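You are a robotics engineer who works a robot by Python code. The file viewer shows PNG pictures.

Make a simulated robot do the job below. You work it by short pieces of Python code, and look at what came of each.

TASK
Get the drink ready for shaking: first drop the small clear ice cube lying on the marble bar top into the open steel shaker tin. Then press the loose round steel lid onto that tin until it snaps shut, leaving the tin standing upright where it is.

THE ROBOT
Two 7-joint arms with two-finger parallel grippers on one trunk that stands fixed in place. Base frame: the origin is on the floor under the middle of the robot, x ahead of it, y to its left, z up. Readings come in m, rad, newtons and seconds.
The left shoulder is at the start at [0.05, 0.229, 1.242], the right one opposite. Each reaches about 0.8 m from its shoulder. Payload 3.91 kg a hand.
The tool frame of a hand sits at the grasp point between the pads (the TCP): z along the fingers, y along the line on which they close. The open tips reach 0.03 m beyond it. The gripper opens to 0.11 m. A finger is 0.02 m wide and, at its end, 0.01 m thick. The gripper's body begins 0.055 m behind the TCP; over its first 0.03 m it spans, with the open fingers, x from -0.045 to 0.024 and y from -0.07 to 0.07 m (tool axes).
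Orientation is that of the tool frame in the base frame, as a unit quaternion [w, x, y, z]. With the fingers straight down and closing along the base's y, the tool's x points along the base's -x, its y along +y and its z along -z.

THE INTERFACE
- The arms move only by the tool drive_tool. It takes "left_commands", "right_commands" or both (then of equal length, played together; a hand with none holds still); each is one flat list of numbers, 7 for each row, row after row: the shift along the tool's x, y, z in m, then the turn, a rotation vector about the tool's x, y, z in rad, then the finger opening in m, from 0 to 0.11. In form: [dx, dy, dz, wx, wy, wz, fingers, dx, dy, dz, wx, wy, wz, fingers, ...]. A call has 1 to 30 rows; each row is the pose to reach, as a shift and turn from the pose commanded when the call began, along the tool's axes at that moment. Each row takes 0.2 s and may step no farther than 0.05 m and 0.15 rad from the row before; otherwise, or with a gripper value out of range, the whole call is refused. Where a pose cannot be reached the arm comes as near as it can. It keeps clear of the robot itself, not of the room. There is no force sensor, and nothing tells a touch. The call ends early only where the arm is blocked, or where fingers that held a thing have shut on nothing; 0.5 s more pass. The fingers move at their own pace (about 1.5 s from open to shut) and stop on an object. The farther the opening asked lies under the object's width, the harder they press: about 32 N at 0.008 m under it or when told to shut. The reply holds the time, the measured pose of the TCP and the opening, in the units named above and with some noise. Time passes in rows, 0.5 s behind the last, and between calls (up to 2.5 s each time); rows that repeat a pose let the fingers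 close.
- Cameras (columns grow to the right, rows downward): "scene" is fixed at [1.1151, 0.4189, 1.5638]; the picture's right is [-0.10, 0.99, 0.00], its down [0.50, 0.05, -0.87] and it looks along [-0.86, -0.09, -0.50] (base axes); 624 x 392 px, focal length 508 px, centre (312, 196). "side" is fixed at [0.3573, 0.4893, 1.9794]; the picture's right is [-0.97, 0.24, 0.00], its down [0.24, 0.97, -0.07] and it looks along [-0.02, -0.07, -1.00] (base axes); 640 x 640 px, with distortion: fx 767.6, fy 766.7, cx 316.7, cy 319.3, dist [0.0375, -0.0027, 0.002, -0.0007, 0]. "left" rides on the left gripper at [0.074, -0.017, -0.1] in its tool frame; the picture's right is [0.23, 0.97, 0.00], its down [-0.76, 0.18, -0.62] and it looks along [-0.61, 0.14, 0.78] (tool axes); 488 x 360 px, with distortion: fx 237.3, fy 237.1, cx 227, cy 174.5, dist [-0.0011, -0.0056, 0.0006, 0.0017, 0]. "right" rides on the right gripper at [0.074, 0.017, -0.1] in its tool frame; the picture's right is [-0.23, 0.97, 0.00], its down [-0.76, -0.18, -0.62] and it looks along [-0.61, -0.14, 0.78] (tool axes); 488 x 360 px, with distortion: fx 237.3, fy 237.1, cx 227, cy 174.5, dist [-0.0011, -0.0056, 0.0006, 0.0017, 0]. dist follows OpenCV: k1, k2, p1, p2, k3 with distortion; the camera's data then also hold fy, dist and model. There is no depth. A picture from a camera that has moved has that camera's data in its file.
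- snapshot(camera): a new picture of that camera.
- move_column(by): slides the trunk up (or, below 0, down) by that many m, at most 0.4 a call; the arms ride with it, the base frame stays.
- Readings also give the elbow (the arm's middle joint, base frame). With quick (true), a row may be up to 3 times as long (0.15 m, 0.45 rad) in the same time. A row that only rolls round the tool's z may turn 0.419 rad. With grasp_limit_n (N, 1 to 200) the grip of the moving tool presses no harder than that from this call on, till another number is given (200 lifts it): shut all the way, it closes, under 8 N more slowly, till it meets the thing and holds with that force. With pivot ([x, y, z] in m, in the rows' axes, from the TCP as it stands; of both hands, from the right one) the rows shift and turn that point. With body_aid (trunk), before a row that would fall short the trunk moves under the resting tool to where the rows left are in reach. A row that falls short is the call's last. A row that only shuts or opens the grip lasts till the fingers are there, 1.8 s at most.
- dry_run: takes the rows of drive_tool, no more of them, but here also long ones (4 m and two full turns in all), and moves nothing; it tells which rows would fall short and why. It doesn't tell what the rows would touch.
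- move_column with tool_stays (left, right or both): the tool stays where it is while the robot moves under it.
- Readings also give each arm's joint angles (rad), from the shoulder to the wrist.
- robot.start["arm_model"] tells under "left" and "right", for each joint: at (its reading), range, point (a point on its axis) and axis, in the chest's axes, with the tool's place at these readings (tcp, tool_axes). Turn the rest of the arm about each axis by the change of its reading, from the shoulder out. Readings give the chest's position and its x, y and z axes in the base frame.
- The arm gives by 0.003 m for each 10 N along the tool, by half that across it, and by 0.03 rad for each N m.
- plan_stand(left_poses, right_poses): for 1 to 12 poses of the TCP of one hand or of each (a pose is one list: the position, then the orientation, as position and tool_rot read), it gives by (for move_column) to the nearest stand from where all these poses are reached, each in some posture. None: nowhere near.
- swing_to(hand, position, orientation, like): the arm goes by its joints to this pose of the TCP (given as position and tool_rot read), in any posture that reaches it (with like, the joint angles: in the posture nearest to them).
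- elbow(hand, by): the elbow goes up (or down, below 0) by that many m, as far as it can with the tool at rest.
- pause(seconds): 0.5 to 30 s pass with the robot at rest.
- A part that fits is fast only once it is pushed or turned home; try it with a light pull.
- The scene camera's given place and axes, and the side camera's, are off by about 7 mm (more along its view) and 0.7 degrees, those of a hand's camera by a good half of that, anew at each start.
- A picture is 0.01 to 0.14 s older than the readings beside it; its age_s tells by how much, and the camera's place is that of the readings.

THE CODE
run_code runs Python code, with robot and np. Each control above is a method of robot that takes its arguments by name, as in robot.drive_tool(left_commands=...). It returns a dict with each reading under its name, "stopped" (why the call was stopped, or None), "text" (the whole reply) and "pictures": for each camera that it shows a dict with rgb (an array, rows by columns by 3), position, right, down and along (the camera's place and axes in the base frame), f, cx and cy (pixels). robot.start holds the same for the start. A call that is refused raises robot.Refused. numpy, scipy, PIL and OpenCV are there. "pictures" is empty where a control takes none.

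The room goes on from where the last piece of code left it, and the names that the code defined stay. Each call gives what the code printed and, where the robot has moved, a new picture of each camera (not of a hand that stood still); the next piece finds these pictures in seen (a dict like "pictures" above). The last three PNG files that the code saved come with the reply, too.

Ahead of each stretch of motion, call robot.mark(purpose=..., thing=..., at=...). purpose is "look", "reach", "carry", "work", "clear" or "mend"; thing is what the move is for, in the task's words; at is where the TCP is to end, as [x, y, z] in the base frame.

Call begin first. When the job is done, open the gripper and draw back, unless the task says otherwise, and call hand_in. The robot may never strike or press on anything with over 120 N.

Request:
begin()

```text
The code runs in /workdir/runs/start0.
clock: 0.0
left_position: [0.3705, 0.4621, 1.2517]
left_tool_rot: [0.001, 0.0, 1.0, 0.0]
left_opening: 0.1098
left_joint angles: [-0.054, 2.053, 0.265, 1.648, 2.072, -1.714, 0.194]
left_elbow: [0.0782, 0.5021, 1.3887]
right_position: [0.4149, 0.023, 1.2624]
right_tool_rot: [0.0, 0.001, 1.0, 0.001]
right_opening: 0.1097
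right_joint angles: [1.976, 0.14, -1.412, 1.403, -1.197, 1.836, -1.796]
right_elbow: [0.3352, -0.2565, 1.3666]
trunk travel left (down, up): [-0.462, 0.041]
chest position: [0.0, -0.0002, 1.2413]
chest axes: [[1.0, 0.0, 0.0], [0.0, 1.0, 0.0], [0.0, 0.0, 1.0]]
at 0 s; pictures: scene, right, left, side
```

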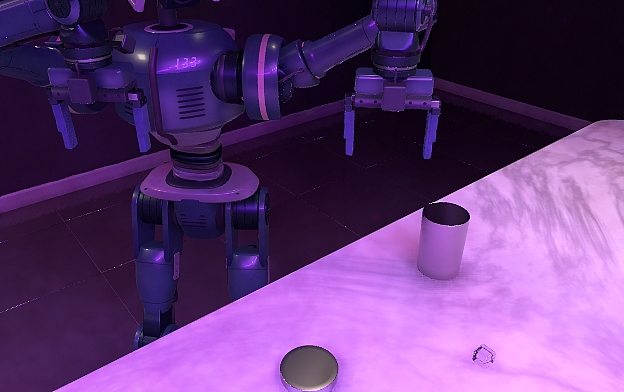

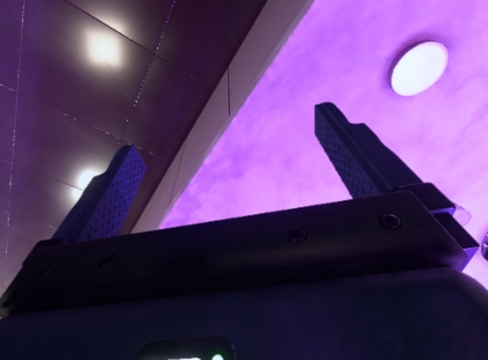

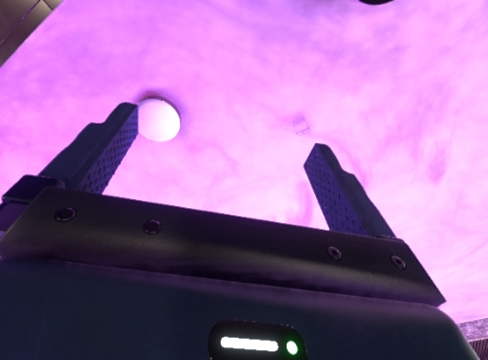

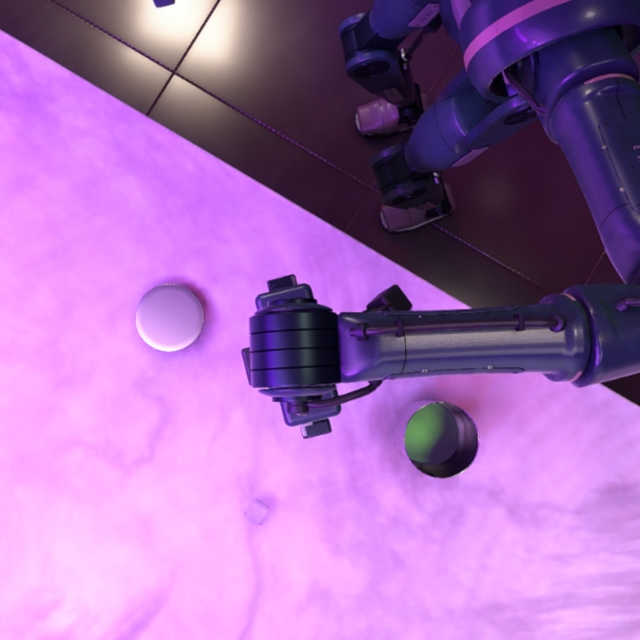

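```python
import numpy as np, cv2
from PIL import Image
S=robot.start
print(S.keys())
for k,p in S['pictures'].items():
    print(k,{a:(b if a!='rgb' else b.shape) for a,b in p.items()})
print(S['arm_model'])
def crop(p,box,s,name):
    im=Image.fromarray(np.asarray(p['rgb']).astype(np.uint8)).crop(box)
    im=im.resize((im.width*s,im.height*s),Image.BICUBIC); im.save(name)
P=S['pictures']
crop(P['scene'],(260,180,540,392),4,'a.png')
crop(P['side'],(100,250,520,560),3,'b.png')
crop(P['left'],(100,0,420,180),4,'c.png')
```

```text
dict_keys(['stopped', 'text', 'clock', 'left_position', 'left_tool_rot', 'left_opening', 'left_joint angles', 'left_elbow', 'right_position', 'right_tool_rot', 'right_opening', 'right_joint angles', 'right_elbow', 'trunk travel left (down, up)', 'chest position', 'chest axes', 'pictures', 'arm_model'])
scene {'position': array([1.1151, 0.4189, 1.5638]), 'right': array([-0.1029,  0.9947,  0.    ]), 'down': array([ 0.499 ,  0.0516, -0.8651]), 'along': array([-0.8605, -0.089 , -0.5016]), 'f': 508.2, 'cx': 312.0, 'cy': 196.0, 'age_s': 0.025, 'rgb': (392, 624, 3)}
right {'position': array([0.3423, 0.0395, 1.3637]), 'right': array([2.273e-01, 9.738e-01, 3.000e-04]), 'down': array([ 0.7607, -0.1776,  0.6244]), 'along': array([ 0.6081, -0.1417, -0.7812]), 'f': 237.3, 'cx': 227.0, 'cy': 174.5, 'fy': 237.1, 'dist': array([-0.0011, -0.0056,  0.0006,  0.0017,  0.    ]), 'model': 'radial', 'age_s': 0.022, 'rgb': (360, 488, 3)}
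left {'position': array([0.2983, 0.4446, 1.3515]), 'right': array([-0.2286,  0.9735,  0.0014]), 'down': array([0.7612, 0.1779, 0.6236]), 'along': array([ 0.6069,  0.1436, -0.7817]), 'f': 237.3, 'cx': 227.0, 'cy': 174.5, 'fy': 237.1, 'dist': array([-0.0011, -0.0056,  0.0006,  0.0017,  0.    ]), 'model': 'radial', 'age_s': 0.027, 'rgb': (360, 488, 3)}
side {'position': array([0.3573, 0.4893, 1.9794]), 'right': array([-0.9706,  0.2407,  0.    ]), 'down': array([ 0.2401,  0.968 , -0.073 ]), 'along': array([-0.0176, -0.0708, -0.9973]), 'f': 767.6, 'cx': 316.7, 'cy': 319.3, 'fy': 766.7, 'dist': array([ 0.0375, -0.0027,  0.002 , -0.0007,  0.    ]), 'model': 'radial', 'age_s': 0.033, 'rgb': (640, 640, 3)}
{'left': {'at': [-0.05445, 2.05321, 0.26564, 1.64829, 2.07223, -1.71444, 0.19338], 'range': [[-1.15192, 2.96706], [-0.40143, 2.56563], [-2.56563, 2.56563], [0.03491, 2.51327], [-2.86234, 2.86234], [-2.00713, 2.00713], [-3.00197, 3.00197]], 'point': [[0.05, 0.1646, 0.0], [0.05, 0.229, 0.0], [0.0523, 0.3114, 0.0431], [0.0773, 0.5012, 0.1472], [0.1726, 0.5004, 0.1705], [0.3707, 0.4617, 0.1997], [0.3707, 0.4617, 0.1447]], 'axis': [[0.0, -1.0, 0.0], [0.9985, 0.0, -0.0544], [-0.0252, -0.8859, -0.4632], [0.2157, 0.4476, -0.8678], [-0.9712, 0.19, -0.1435], [-0.192, -0.9814, -0.0001], [-0.0003, 0.0, 1.0]], 'slides': [False, False, False, False, False, False, False], 'tcp': [0.3708, 0.4617, 0.0097], 'tool_axes': [[-1.0, -0.0003, -0.0003], [-0.0003, 1.0, 0.0], [0.0003, 0.0, -1.0]]}, 'right': {'at': [1.97659, 0.14015, -1.41145, 1.40377, -1.19747, 1.83521, -1.79525], 'range': [[-1.15192, 2.96706], [-0.40143, 2.56563], [-2.56563, 2.56563], [0.03491, 2.51327], [-2.86234, 2.86234], [-2.00713, 2.00713], [-3.00197, 3.00197]], 'point': [[0.05, -0.1646, 0.0], [0.05, -0.229, 0.0], [0.1346, -0.242,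 0.0363], [0.3333, -0.2528, 0.1252], [0.3716, -0.1685, 0.1574], [0.4154, 0.0235, 0.2109], [0.4154, 0.0235, 0.1559]], 'axis': [[0.0, -1.0, 0.0], [0.3947, 0.0, -0.9188], [0.9098, -0.1398, 0.3908], [-0.41, -0.1572, 0.8984], [0.2145, 0.9408, 0.2625], [-0.975, 0.2223, -0.0002], [0.0004, 0.0011, -1.0]], 'slides': [False, False, False, False, False, False, False], 'tcp': [0.4155, 0.0237, 0.0209], 'tool_axes': [[-1.0, -0.0002, -0.0004], [-0.0002, 1.0, 0.0011], [0.0004, 0.0011, -1.0]]}}
at 0 s; pictures: a.png, b.png, c.png
```

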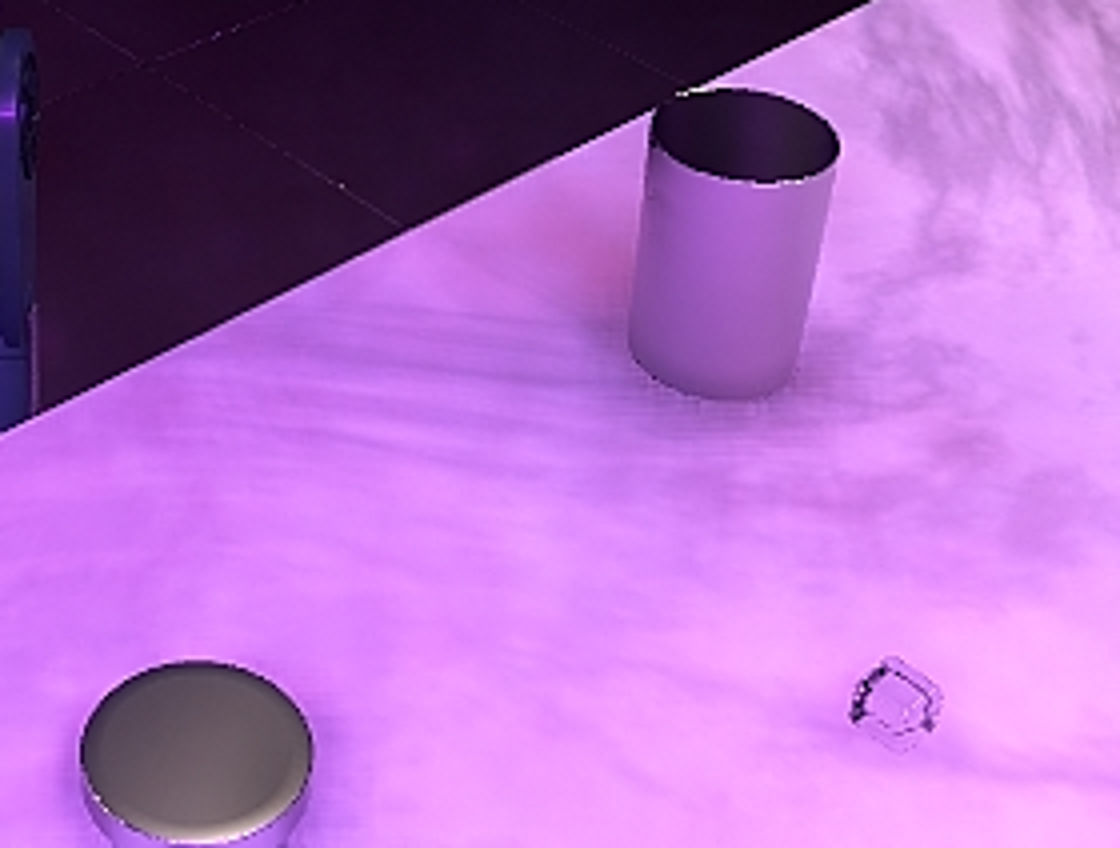

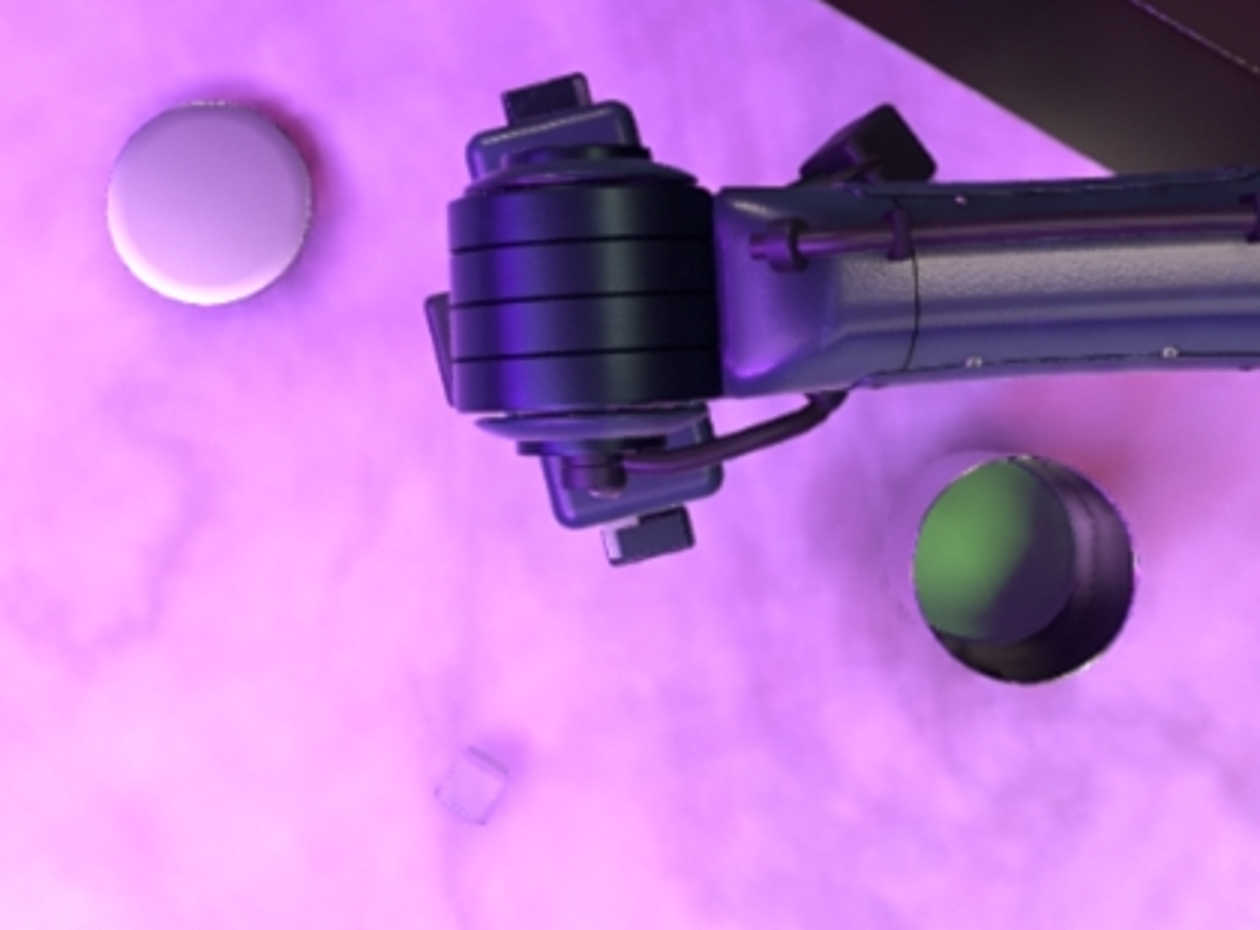

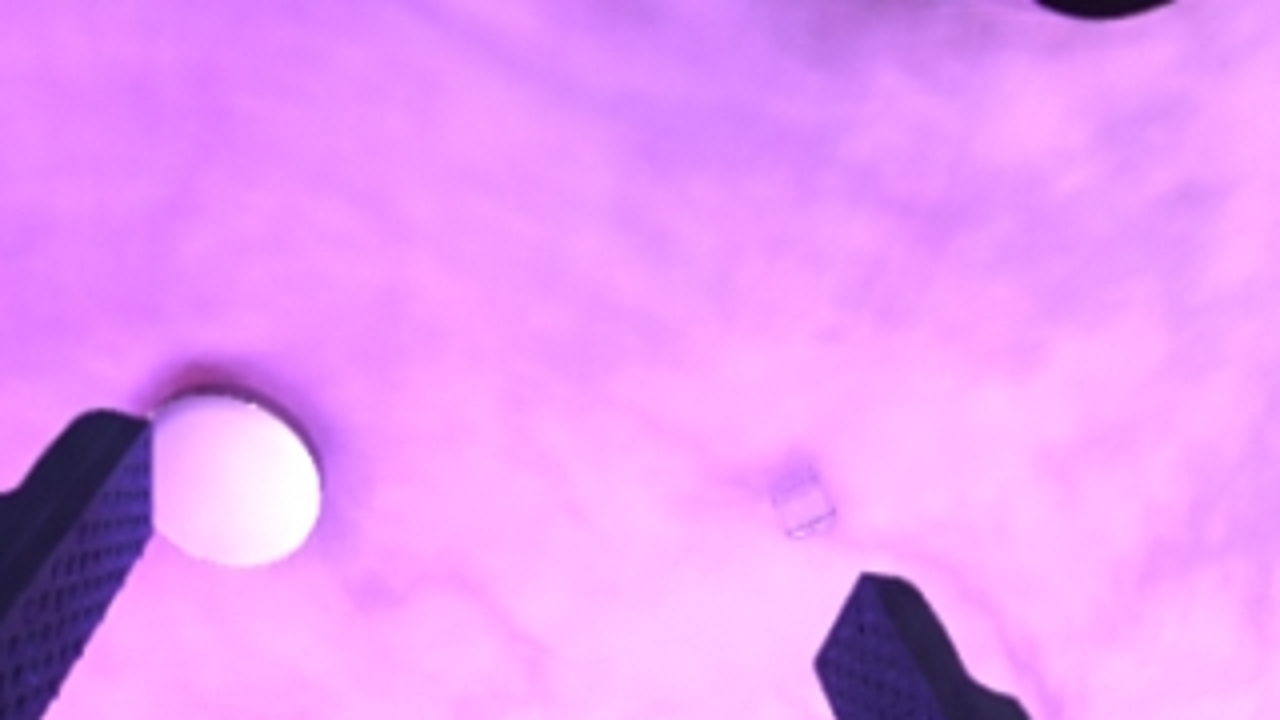

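```python
from scipy.spatial.transform import Rotation as Rot
from scipy.optimize import least_squares
def KD(p):
    K=np.array([[p['f'],0,p['cx']],[0,p.get('fy',p['f']),p['cy']],[0,0,1.]])
    return K,np.array(p.get('dist',np.zeros(5)),float)
def RC(p):
    R=np.array([p['right'],p['down'],p['along']],float)
    u,s,v=np.linalg.svd(R); return u@v
def ray(p,uv):
    K,D=KD(p); n=cv2.undistortPoints(np.array(uv,float).reshape(-1,1,2),K,D).reshape(-1,2)
    d=np.c_[n,np.ones(len(n))]@RC(p); d/=np.linalg.norm(d,axis=1)[:,None]
    return d[0] if np.ndim(uv)==1 else d
def proj(p,X):
    X=np.atleast_2d(X); K,D=KD(p)
    c=(X-p['position'])@RC(p).T
    return cv2.projectPoints(c,np.zeros(3),np.zeros(3),K,D)[0].reshape(-1,2)
def tri(obs):
    A=np.zeros((3,3));b=np.zeros(3)
    for p,uv in obs:
        d=ray(p,uv);M=np.eye(3)-np.outer(d,d);A+=M;b+=M@p['position']
    X=np.linalg.solve(A,b)
    return X,[np.round(proj(p,X)[0]-uv,1) for p,uv in obs]
def onz(p,uv,z):
    d=ray(p,uv); return p['position']+d*((z-p['position'][2])/d[...,2])[...,None]
print('lid',tri([(P['scene'],(309,367.5)),(P['side'],(169.6,317.5)),(P['left'],(156,119.5)),(P['right'],(420,68))]))
print('ice',tri([(P['scene'],(484,355.5)),(P['side'],(257,512)),(P['left'],(300,125))]))
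print('tin top',tri([(P['scene'],(446,213.5)),(P['side'],(441,439.5))]))
def avg(cam,n=8):
    ps=[robot.snapshot(camera=cam)['pictures'][cam] for i in range(n)]
    p=dict(ps[-1]); p['rgb']=np.mean([q['rgb'].astype(float) for q in ps],0)
    for k in ['position','right','down','along']: p[k]=np.mean([q[k] for q in ps],0)
    return p
A0={c:avg(c,4) for c in ['scene','side','left','right']}
def crop(p,box,s,name,stretch=False):
    a=np.asarray(p['rgb'],float)[box[1]:box[3],box[0]:box[2]]
    if stretch:
        lo=np.percentile(a,0.3,axis=(0,1));hi=np.percentile(a,99.9,axis=(0,1)); a=(a-lo)/np.maximum(hi-lo,10)*255
    im=Image.fromarray(a.clip(0,255).astype(np.uint8))
    im=im.resize((im.width*s,im.height*s),Image.BICUBIC)
    if name: im.save(name)
    return im
def side_by(ims,name):
    W=sum(i.width for i in ims);H=max(i.height for i in ims);o=Image.new('RGB',(W,H));x=0
    for i in ims:o.paste(i,(x,0));x+=i.width
    o.save(name)
side_by([crop(A0['scene'],(464,336,504,376),12,None,True),crop(A0['side'],(237,492,277,532),12,None,True),crop(A0['left'],(280,105,320,145),12,None,True)],'a.png')
side_by([crop(A0['scene'],(270,332,350,392),8,None),crop(A0['right'],(380,30,460,110),8,None)],'b.png')
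side_by([crop(A0['scene'],(405,190,485,290),8,None),crop(A0['side'],(390,390,490,490),8,None)],'c.png')
```

```text
lid (array([0.53840646, 0.35614315, 0.90299253]), [array([ 1.1, -0.3]), array([-0.9, -3. ]), array([ 1.7, -0.1]), array([-0.4,  0.6])])
ice (array([0.48311696, 0.64696189, 0.90201124]), [array([1.4, 0.3]), array([-1.5, -3. ]), array([ 1.3, -0.4])])
tin top (array([0.22699227, 0.60009781, 1.02163303]), [array([1.3, 0.1]), array([-0.3, -2.1])])
at 0 s; pictures: a.png, b.png, c.png
```

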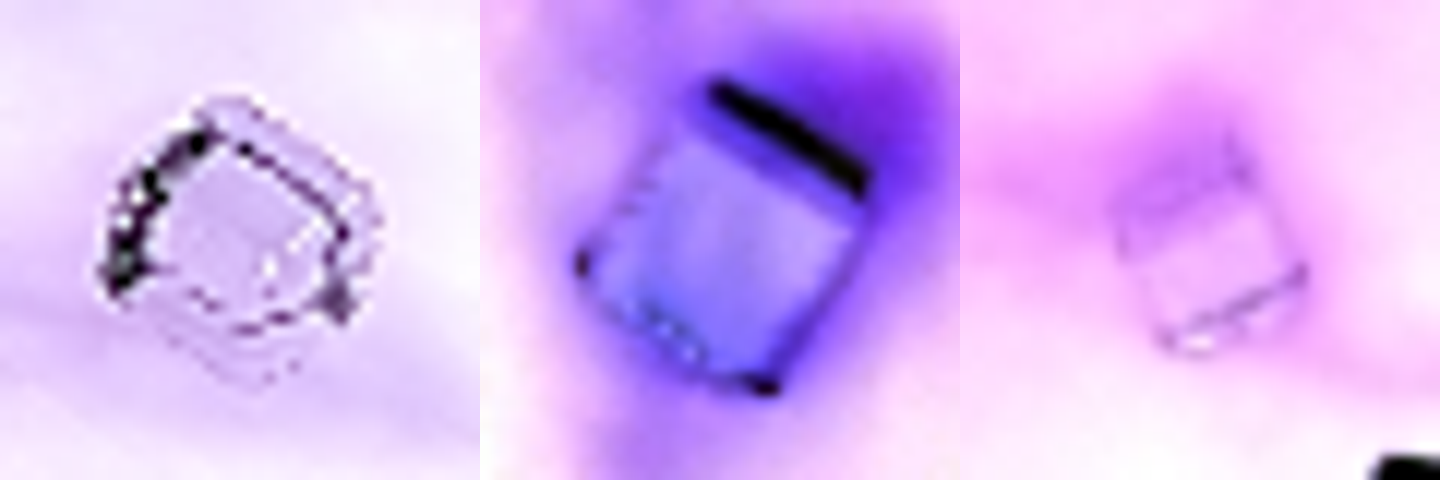

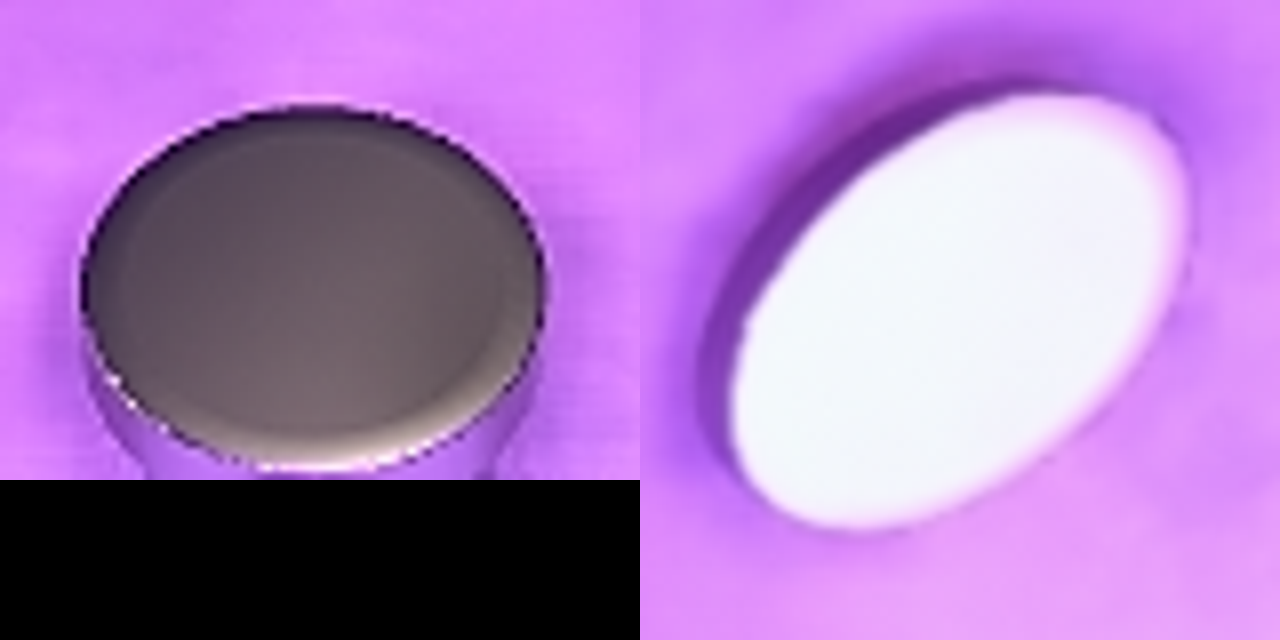

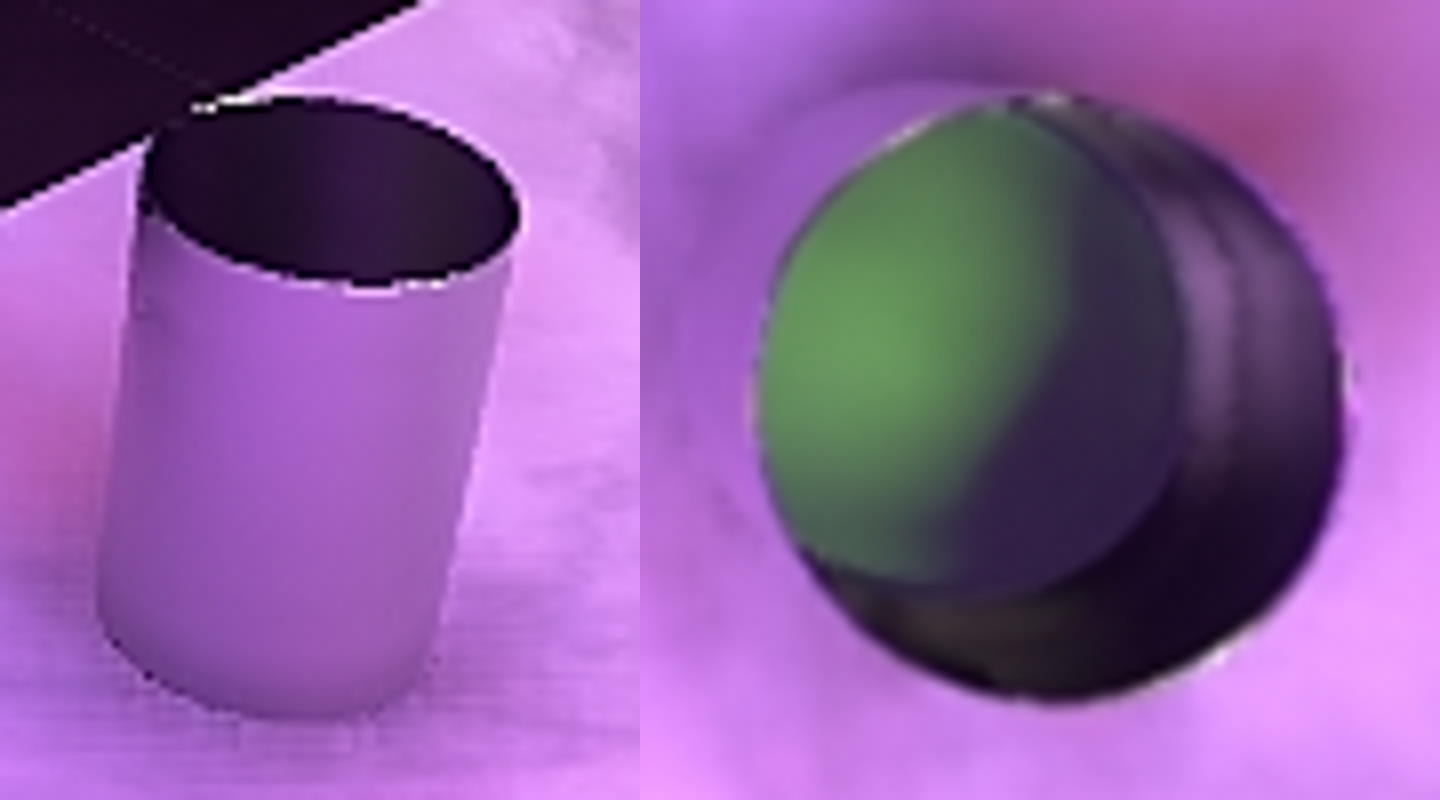

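```python
from scipy.ndimage import map_coordinates, gaussian_filter
def ortho(p,z,x0=0.1,x1=0.8,y0=0.05,y1=0.95,res=0.002):
    xs=np.arange(x0,x1,res);ys=np.arange(y0,y1,res)
    X,Y=np.meshgrid(xs,ys,indexing='ij');W=np.c_[X.ravel(),Y.ravel(),np.full(X.size,z)]
    uv=proj(p,W); c=(W-p['position'])@RC(p).T
    ok=(c[:,2]>0.02)&(np.abs(c[:,0]/c[:,2])<1.3)&(np.abs(c[:,1]/c[:,2])<1.3)
    uv[~ok]=-10
    g=cv2.remap(np.asarray(p['rgb'],np.float32),uv[:,0].reshape(X.shape).astype(np.float32),uv[:,1].reshape(X.shape).astype(np.float32),cv2.INTER_LINEAR)
    return g
ims=[]
for c in ['side','left','scene','right']:
    g=ortho(A0[c],0.88)[...,1]
    h=(g-gaussian_filter(g,12))*8+128
    ims.append(h.clip(0,255).astype(np.uint8))
Image.fromarray(np.vstack([np.hstack(ims[:2]),np.hstack(ims[2:])])).resize((1350,1050)).save('a.png')
crop(A0['left'],(0,0,488,360),3,'b.png')
side_by([crop(A0['scene'],(330,60,450,170),6,None,True),crop(A0['scene'],(40,50,160,160),6,None,True)],'c.png')
print(A0['left']['position'],P['left']['position'])
```

```text
[0.2983 0.4446 1.3515] [0.2983 0.4446 1.3515]
at 0 s; pictures: a.png, b.png, c.png
```

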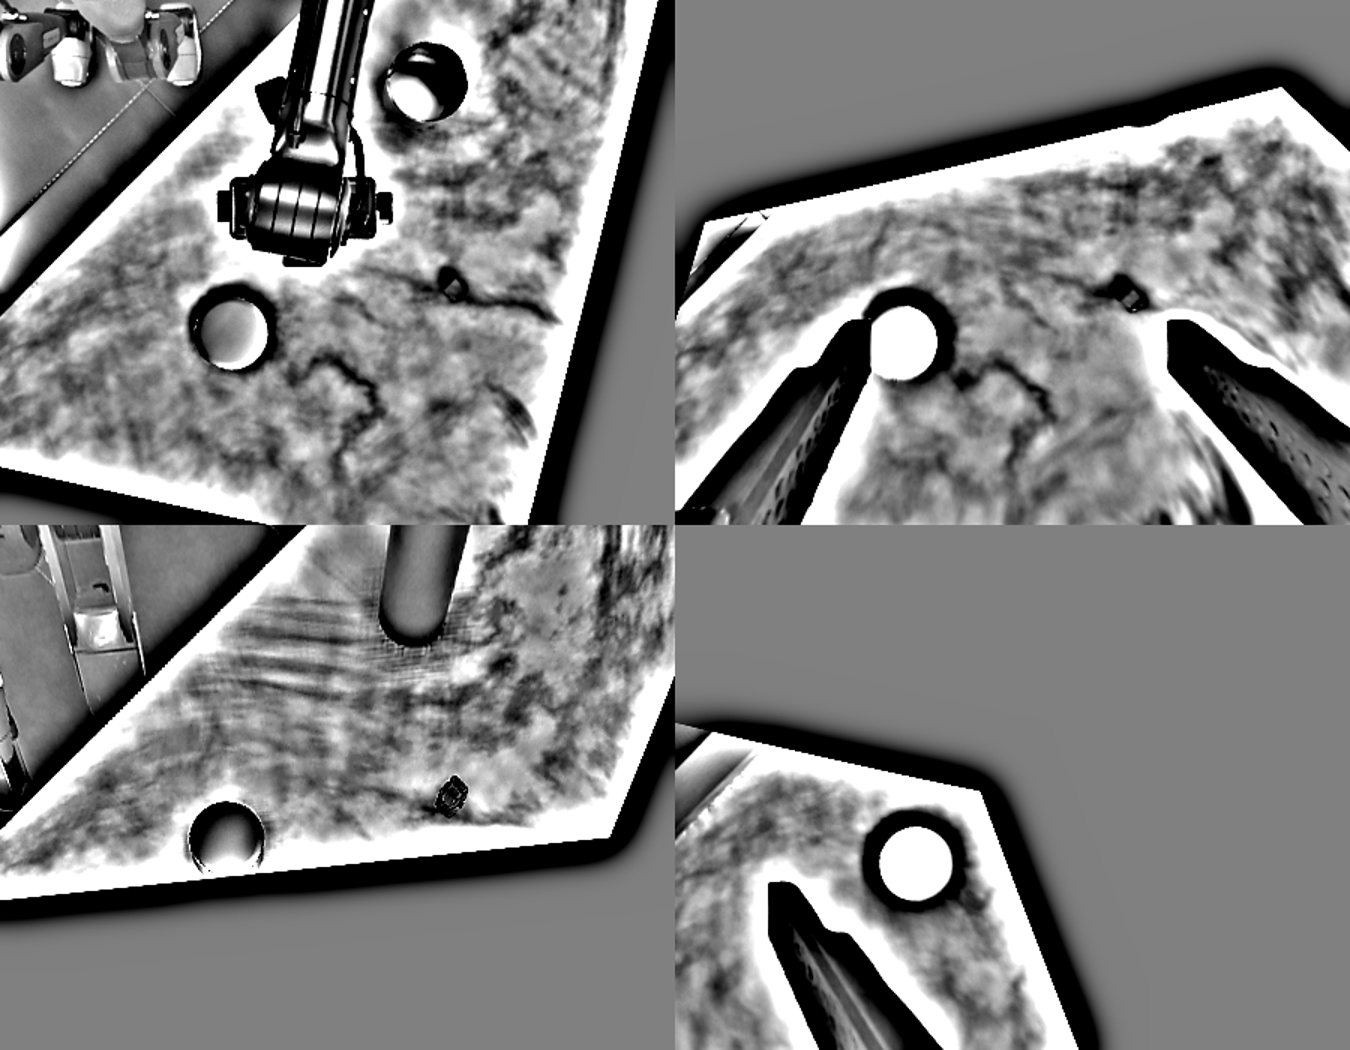

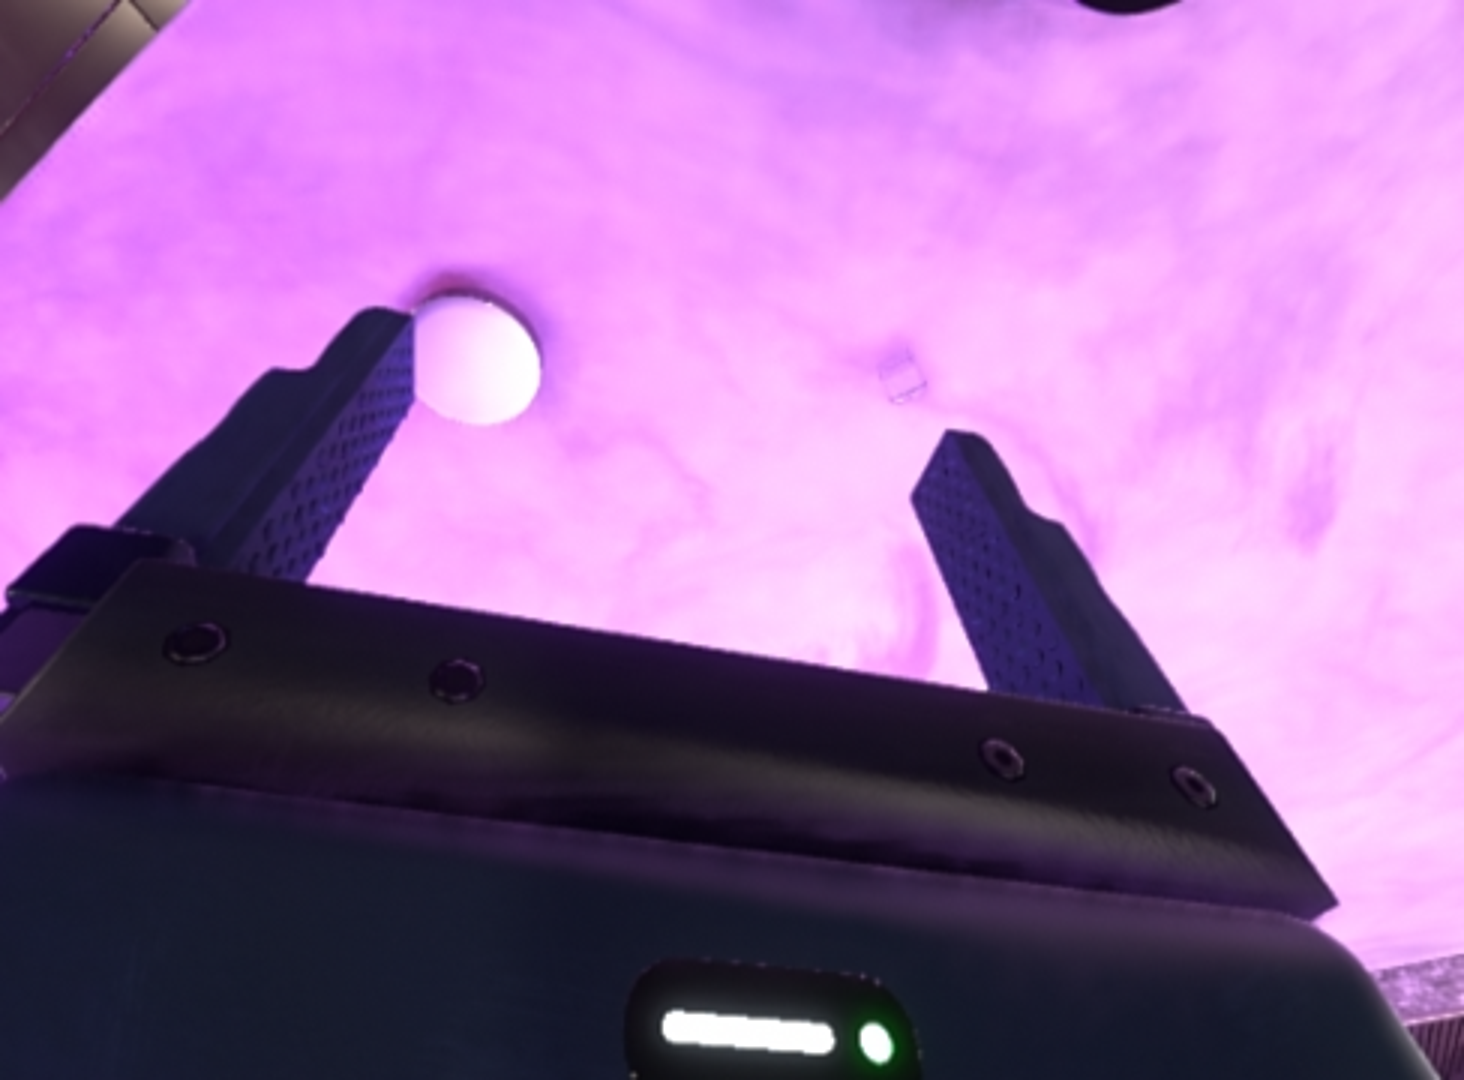

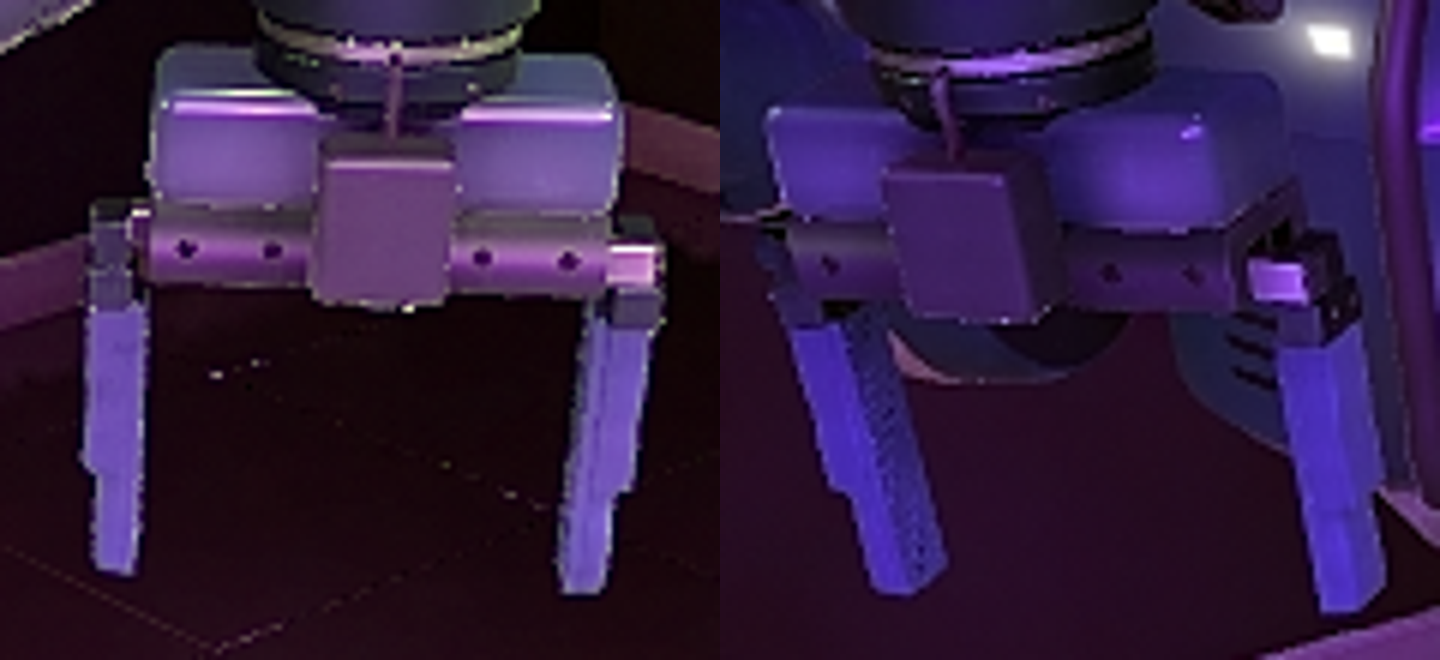

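```python
def q2R(q): return Rot.from_quat([q[1],q[2],q[3],q[0]]).as_matrix()
def R2q(R):
    q=Rot.from_matrix(R).as_quat(); return [q[3],q[0],q[1],q[2]]
R0=np.diag([-1.,1,-1])
def Rt(yaw,tilt=0):
    return Rot.from_euler('z',yaw,degrees=True).as_matrix()@Rot.from_euler('y',-tilt,degrees=True).as_matrix()@R0
for h in ['left','right']:
    pL=np.array(S[h+'_position']);RL=q2R(S[h+'_tool_rot'])
    tips=np.array([[.01,.055,.03],[-.01,.055,.03],[.01,-.055,.03],[-.01,-.055,.03]])
    print(h,proj(P[h],tips@RL.T+pL).round(1).tolist(), proj(P['scene'],tips@RL.T+pL).round(1).tolist())
    print(RL.T@(P[h]['position']-pL), RC(P[h])@RL)
print(np.array([[948,430],[911,497],[413,315],[414,400]])/3-.5)
print(np.array([[560,594],[137,576]])/6-.5+[330,60], np.array([[1322-720,612],[912-720,596]])/6-.5+[40,50])
r=robot.snapshot(camera='left'); print(r['text'])
for tilt in [0,10,20,30]:
    print(tilt,robot.plan_stand(left_poses=[[0.483,0.647,0.92]+R2q(Rt(45,tilt)),[0.227,0.6,1.1]+R2q(Rt(45,0)),[0.538,0.356,0.915]+R2q(Rt(15,0)),[0.227,0.6,1.03]+R2q(Rt(15,0))])['text'])
side_by([crop(A0['left'],(110,90,160,150),12,None),crop(A0['left'],(290,130,340,190),12,None)],'a.png')
side_by([crop(A0['right'],(105,130,155,190),12,None),crop(A0['right'],(300,90,350,150),12,None)],'b.png')
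```

```text
left [[316.2, 141.8], [302.8, 166.6], [137.0, 103.4], [137.0, 134.0]] [[421.7, 148.8], [422.8, 154.1], [352.7, 145.8], [352.3, 151.0]]
[ 0.07200026 -0.0175     -0.0999442 ] [[ 0.22860827  0.97351678 -0.00182765]
 [-0.76245464  0.1778772  -0.62211142]
 [-0.60531081  0.14361332  0.78292659]]
right [[318.1, 102.5], [317.8, 132.9], [140.0, 140.3], [153.0, 164.9]] [[144.6, 142.3], [139.6, 147.6], [78.7, 139.5], [72.4, 144.6]]
[ 0.07263306  0.01655733 -0.10126694] [[-0.22530144  0.97428763  0.00169445]
 [-0.761015   -0.17489623 -0.62471391]
 [-0.60835469 -0.14203845  0.78085188]]
[[315.5        142.83333333]
 [303.16666667 165.16666667]
 [137.16666667 104.5       ]
 [137.5        132.83333333]]
[[422.83333333 158.5       ]
 [352.33333333 155.5       ]] [[139.83333333 151.5       ]
 [ 71.5        148.83333333]]
taken
0 by: None
10 by: -0.1
20 by: -0.1
30 by: -0.1
at 0 s; pictures: scene, side, a.png, b.png
```

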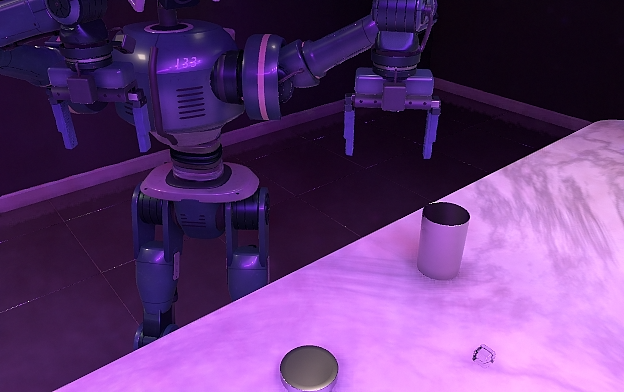

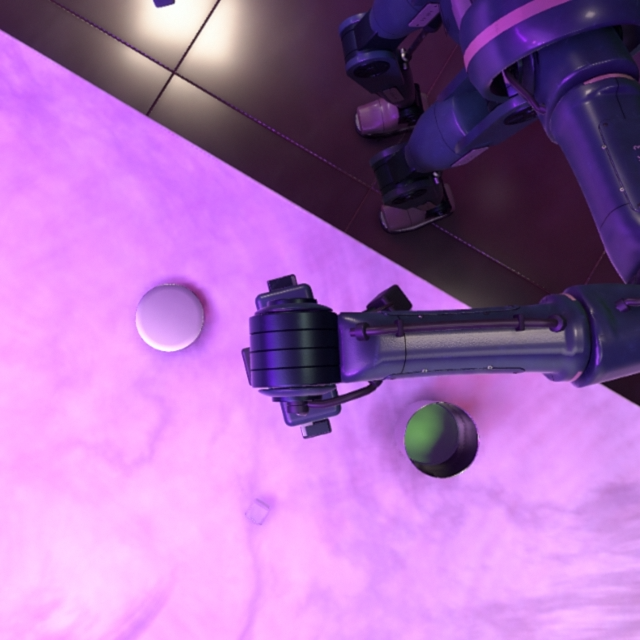

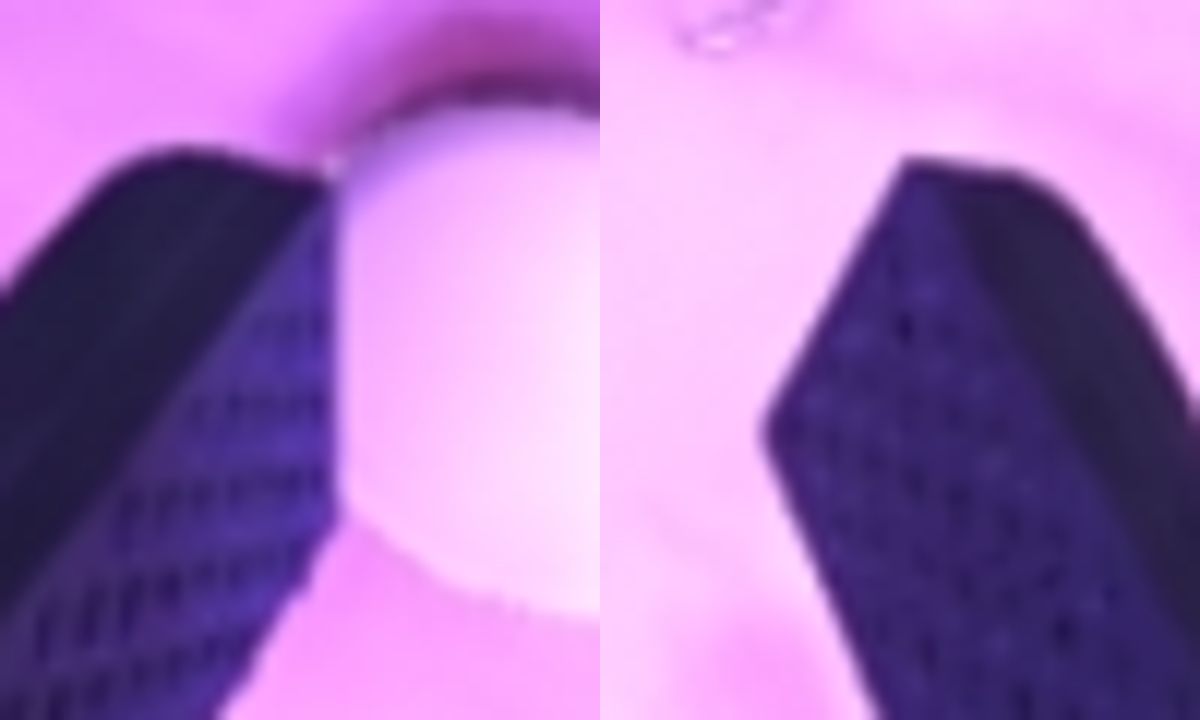

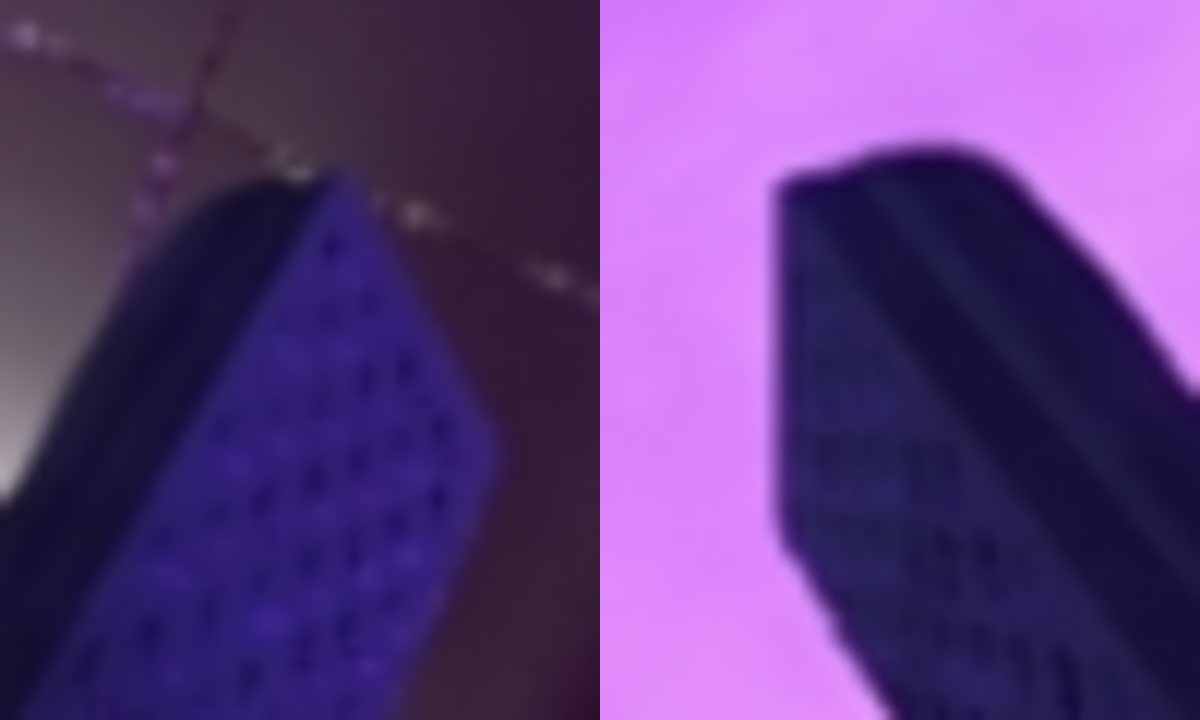

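```python
from scipy.spatial.transform import Slerp
from scipy.interpolate import PchipInterpolator
cmd={'p':np.array([0.3707,0.4617,1.2512]),'R':R0.copy(),'g':0.11}
LOG=[]
def rows_for(poses):
    out=[]
    for p,R,g in poses:
        out+=list(cmd['R'].T@(np.array(p)-cmd['p']))+list(Rot.from_matrix(cmd['R'].T@R).as_rotvec())+[float(g)]
    return [float(x) for x in out]
def path(ctrl,R,g,n,gfrac=1.0,rfrac=(0,1.0)):
    # Bezier through control points, eased in time
    C=np.array([cmd['p']]+[np.array(c,float) for c in ctrl]);m=len(C)-1
    from math import comb
    u=np.linspace(0,1,400);B=sum(comb(m,i)*(u**i*(1-u)**(m-i))[:,None]*C[i] for i in range(m+1))
    s=np.r_[0,np.cumsum(np.linalg.norm(np.diff(B,axis=0),axis=1))]+u*1e-9;s/=s[-1]
    sl=Slerp([0,1],Rot.from_matrix([cmd['R'],R]));out=[]
    for k in range(1,n+1):
        t=k/n;e=0.5-0.5*np.cos(np.pi*t)
        p=np.array([np.interp(e,s,B[:,j]) for j in range(3)])
        er=np.clip((e-rfrac[0])/(rfrac[1]-rfrac[0]),0,1)
        out.append((p,sl([er]).as_matrix()[0],g if gfrac==0 else cmd['g']+(g-cmd['g'])*min(1,t/gfrac)))
    return out
def go(poses,**kw):
    r=robot.drive_tool(left_commands=rows_for(poses),**kw)
    cmd['p'],cmd['R'],cmd['g']=np.array(poses[-1][0]),poses[-1][1],poses[-1][2]
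    Rm=q2R(r['left_tool_rot'])
    print('stopped',r['stopped'],'pos',r['left_position'],'err mm',((np.array(r['left_position'])-cmd['p'])*1e3).round(1),'rot err',Rot.from_matrix(Rm@cmd['R'].T).as_rotvec().round(4),'open',r['left_opening'],'q',r['left_joint angles'],'elbow',r['left_elbow'],'chest',r['chest position'])
    LOG.append((dict(cmd),r));return r
def dry(poses): print(robot.dry_run(left_commands=rows_for(poses))['text'])
Ri=Rt(45,15)
tipgoal=np.array([0.481,0.645,0.90])
pre=tipgoal-Ri[:,2]*(0.03+0.075)
robot.mark(purpose='reach',thing='ice cube',at=[float(x) for x in tipgoal-Ri[:,2]*0.03])
r=robot.move_column(by=-0.12); print(r['text'])
cmd['p']=cmd['p']+[0,0,-0.12]
V=[dict(name='start',r=S,pics=A0)]
def view(name,r,n=3):
    v=dict(name=name,r=r,cmd=dict(cmd),pics={c:avg(c,n) for c in ['scene','side','left']});V.append(v);return v
view('col',r); V[-1]['pics']['right']=avg('right',3)
ps=path([pre-Ri[:,2]*0.09,pre],Ri,0.06,11)
dry(ps)
```

```text
clock: 2.1
left_position: [0.3696, 0.4616, 1.1325]
left_tool_rot: [0.001, 0.0, 1.0, 0.0]
left_opening: 0.1098
left_joint angles: [-0.054, 2.054, 0.264, 1.649, 2.073, -1.714, 0.194]
left_elbow: [0.0803, 0.5019, 1.2712]
right_position: [0.4152, 0.0235, 1.1429]
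right_tool_rot: [0.0, 0.0, 1.0, 0.0]
right_opening: 0.1097
right_joint angles: [1.977, 0.14, -1.412, 1.405, -1.197, 1.836, -1.794]
right_elbow: [0.3325, -0.2503, 1.2467]
trunk travel left (down, up): [-0.342, 0.161]
chest position: [-0.0004, 0.0005, 1.1232]
chest axes: [[1.0, 0.0, 0.0001], [0.0, 1.0, 0.0], [-0.0001, 0.0, 1.0]]
every row is in reach
at 2 s; pictures: scene, right, left, side
```

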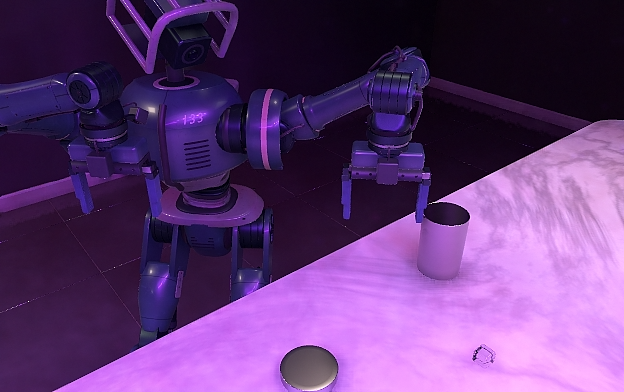

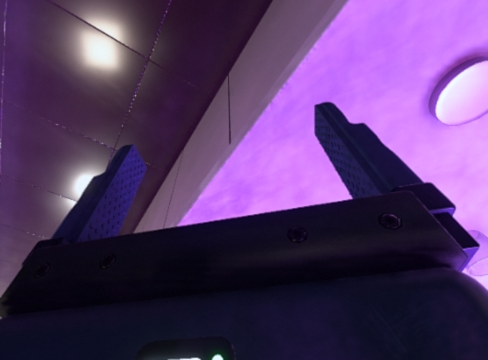

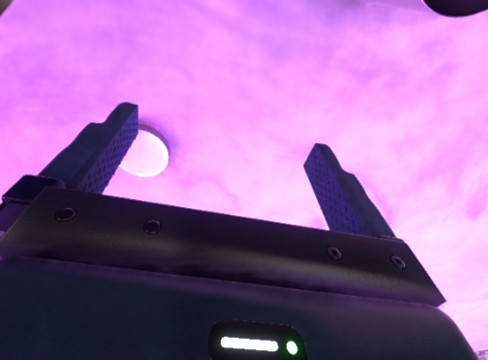

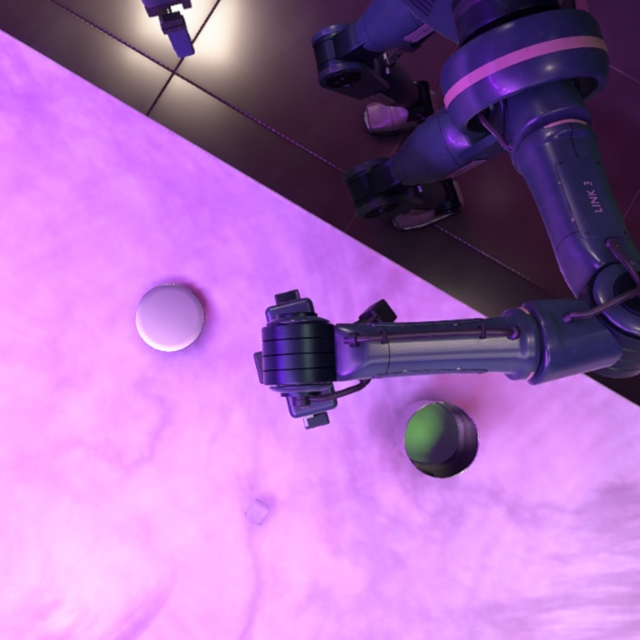

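```python
r=go(ps); v=view('preice',r)
crop(v['pics']['left'],(150,40,330,180),6,'a.png')
```

```text
stopped None pos [0.4643, 0.6262, 1.0014] err mm [ 2.5  0.4 -0. ] rot err [-0.0041  0.0039  0.0029] open 0.06 q [-0.583, 2.035, 0.248, 1.187, 1.936, -1.168, 0.588] elbow [0.1473, 0.5054, 1.2332] chest [-0.0003, 0.0004, 1.1232]
at 5 s; pictures: scene, left, side, a.png
```

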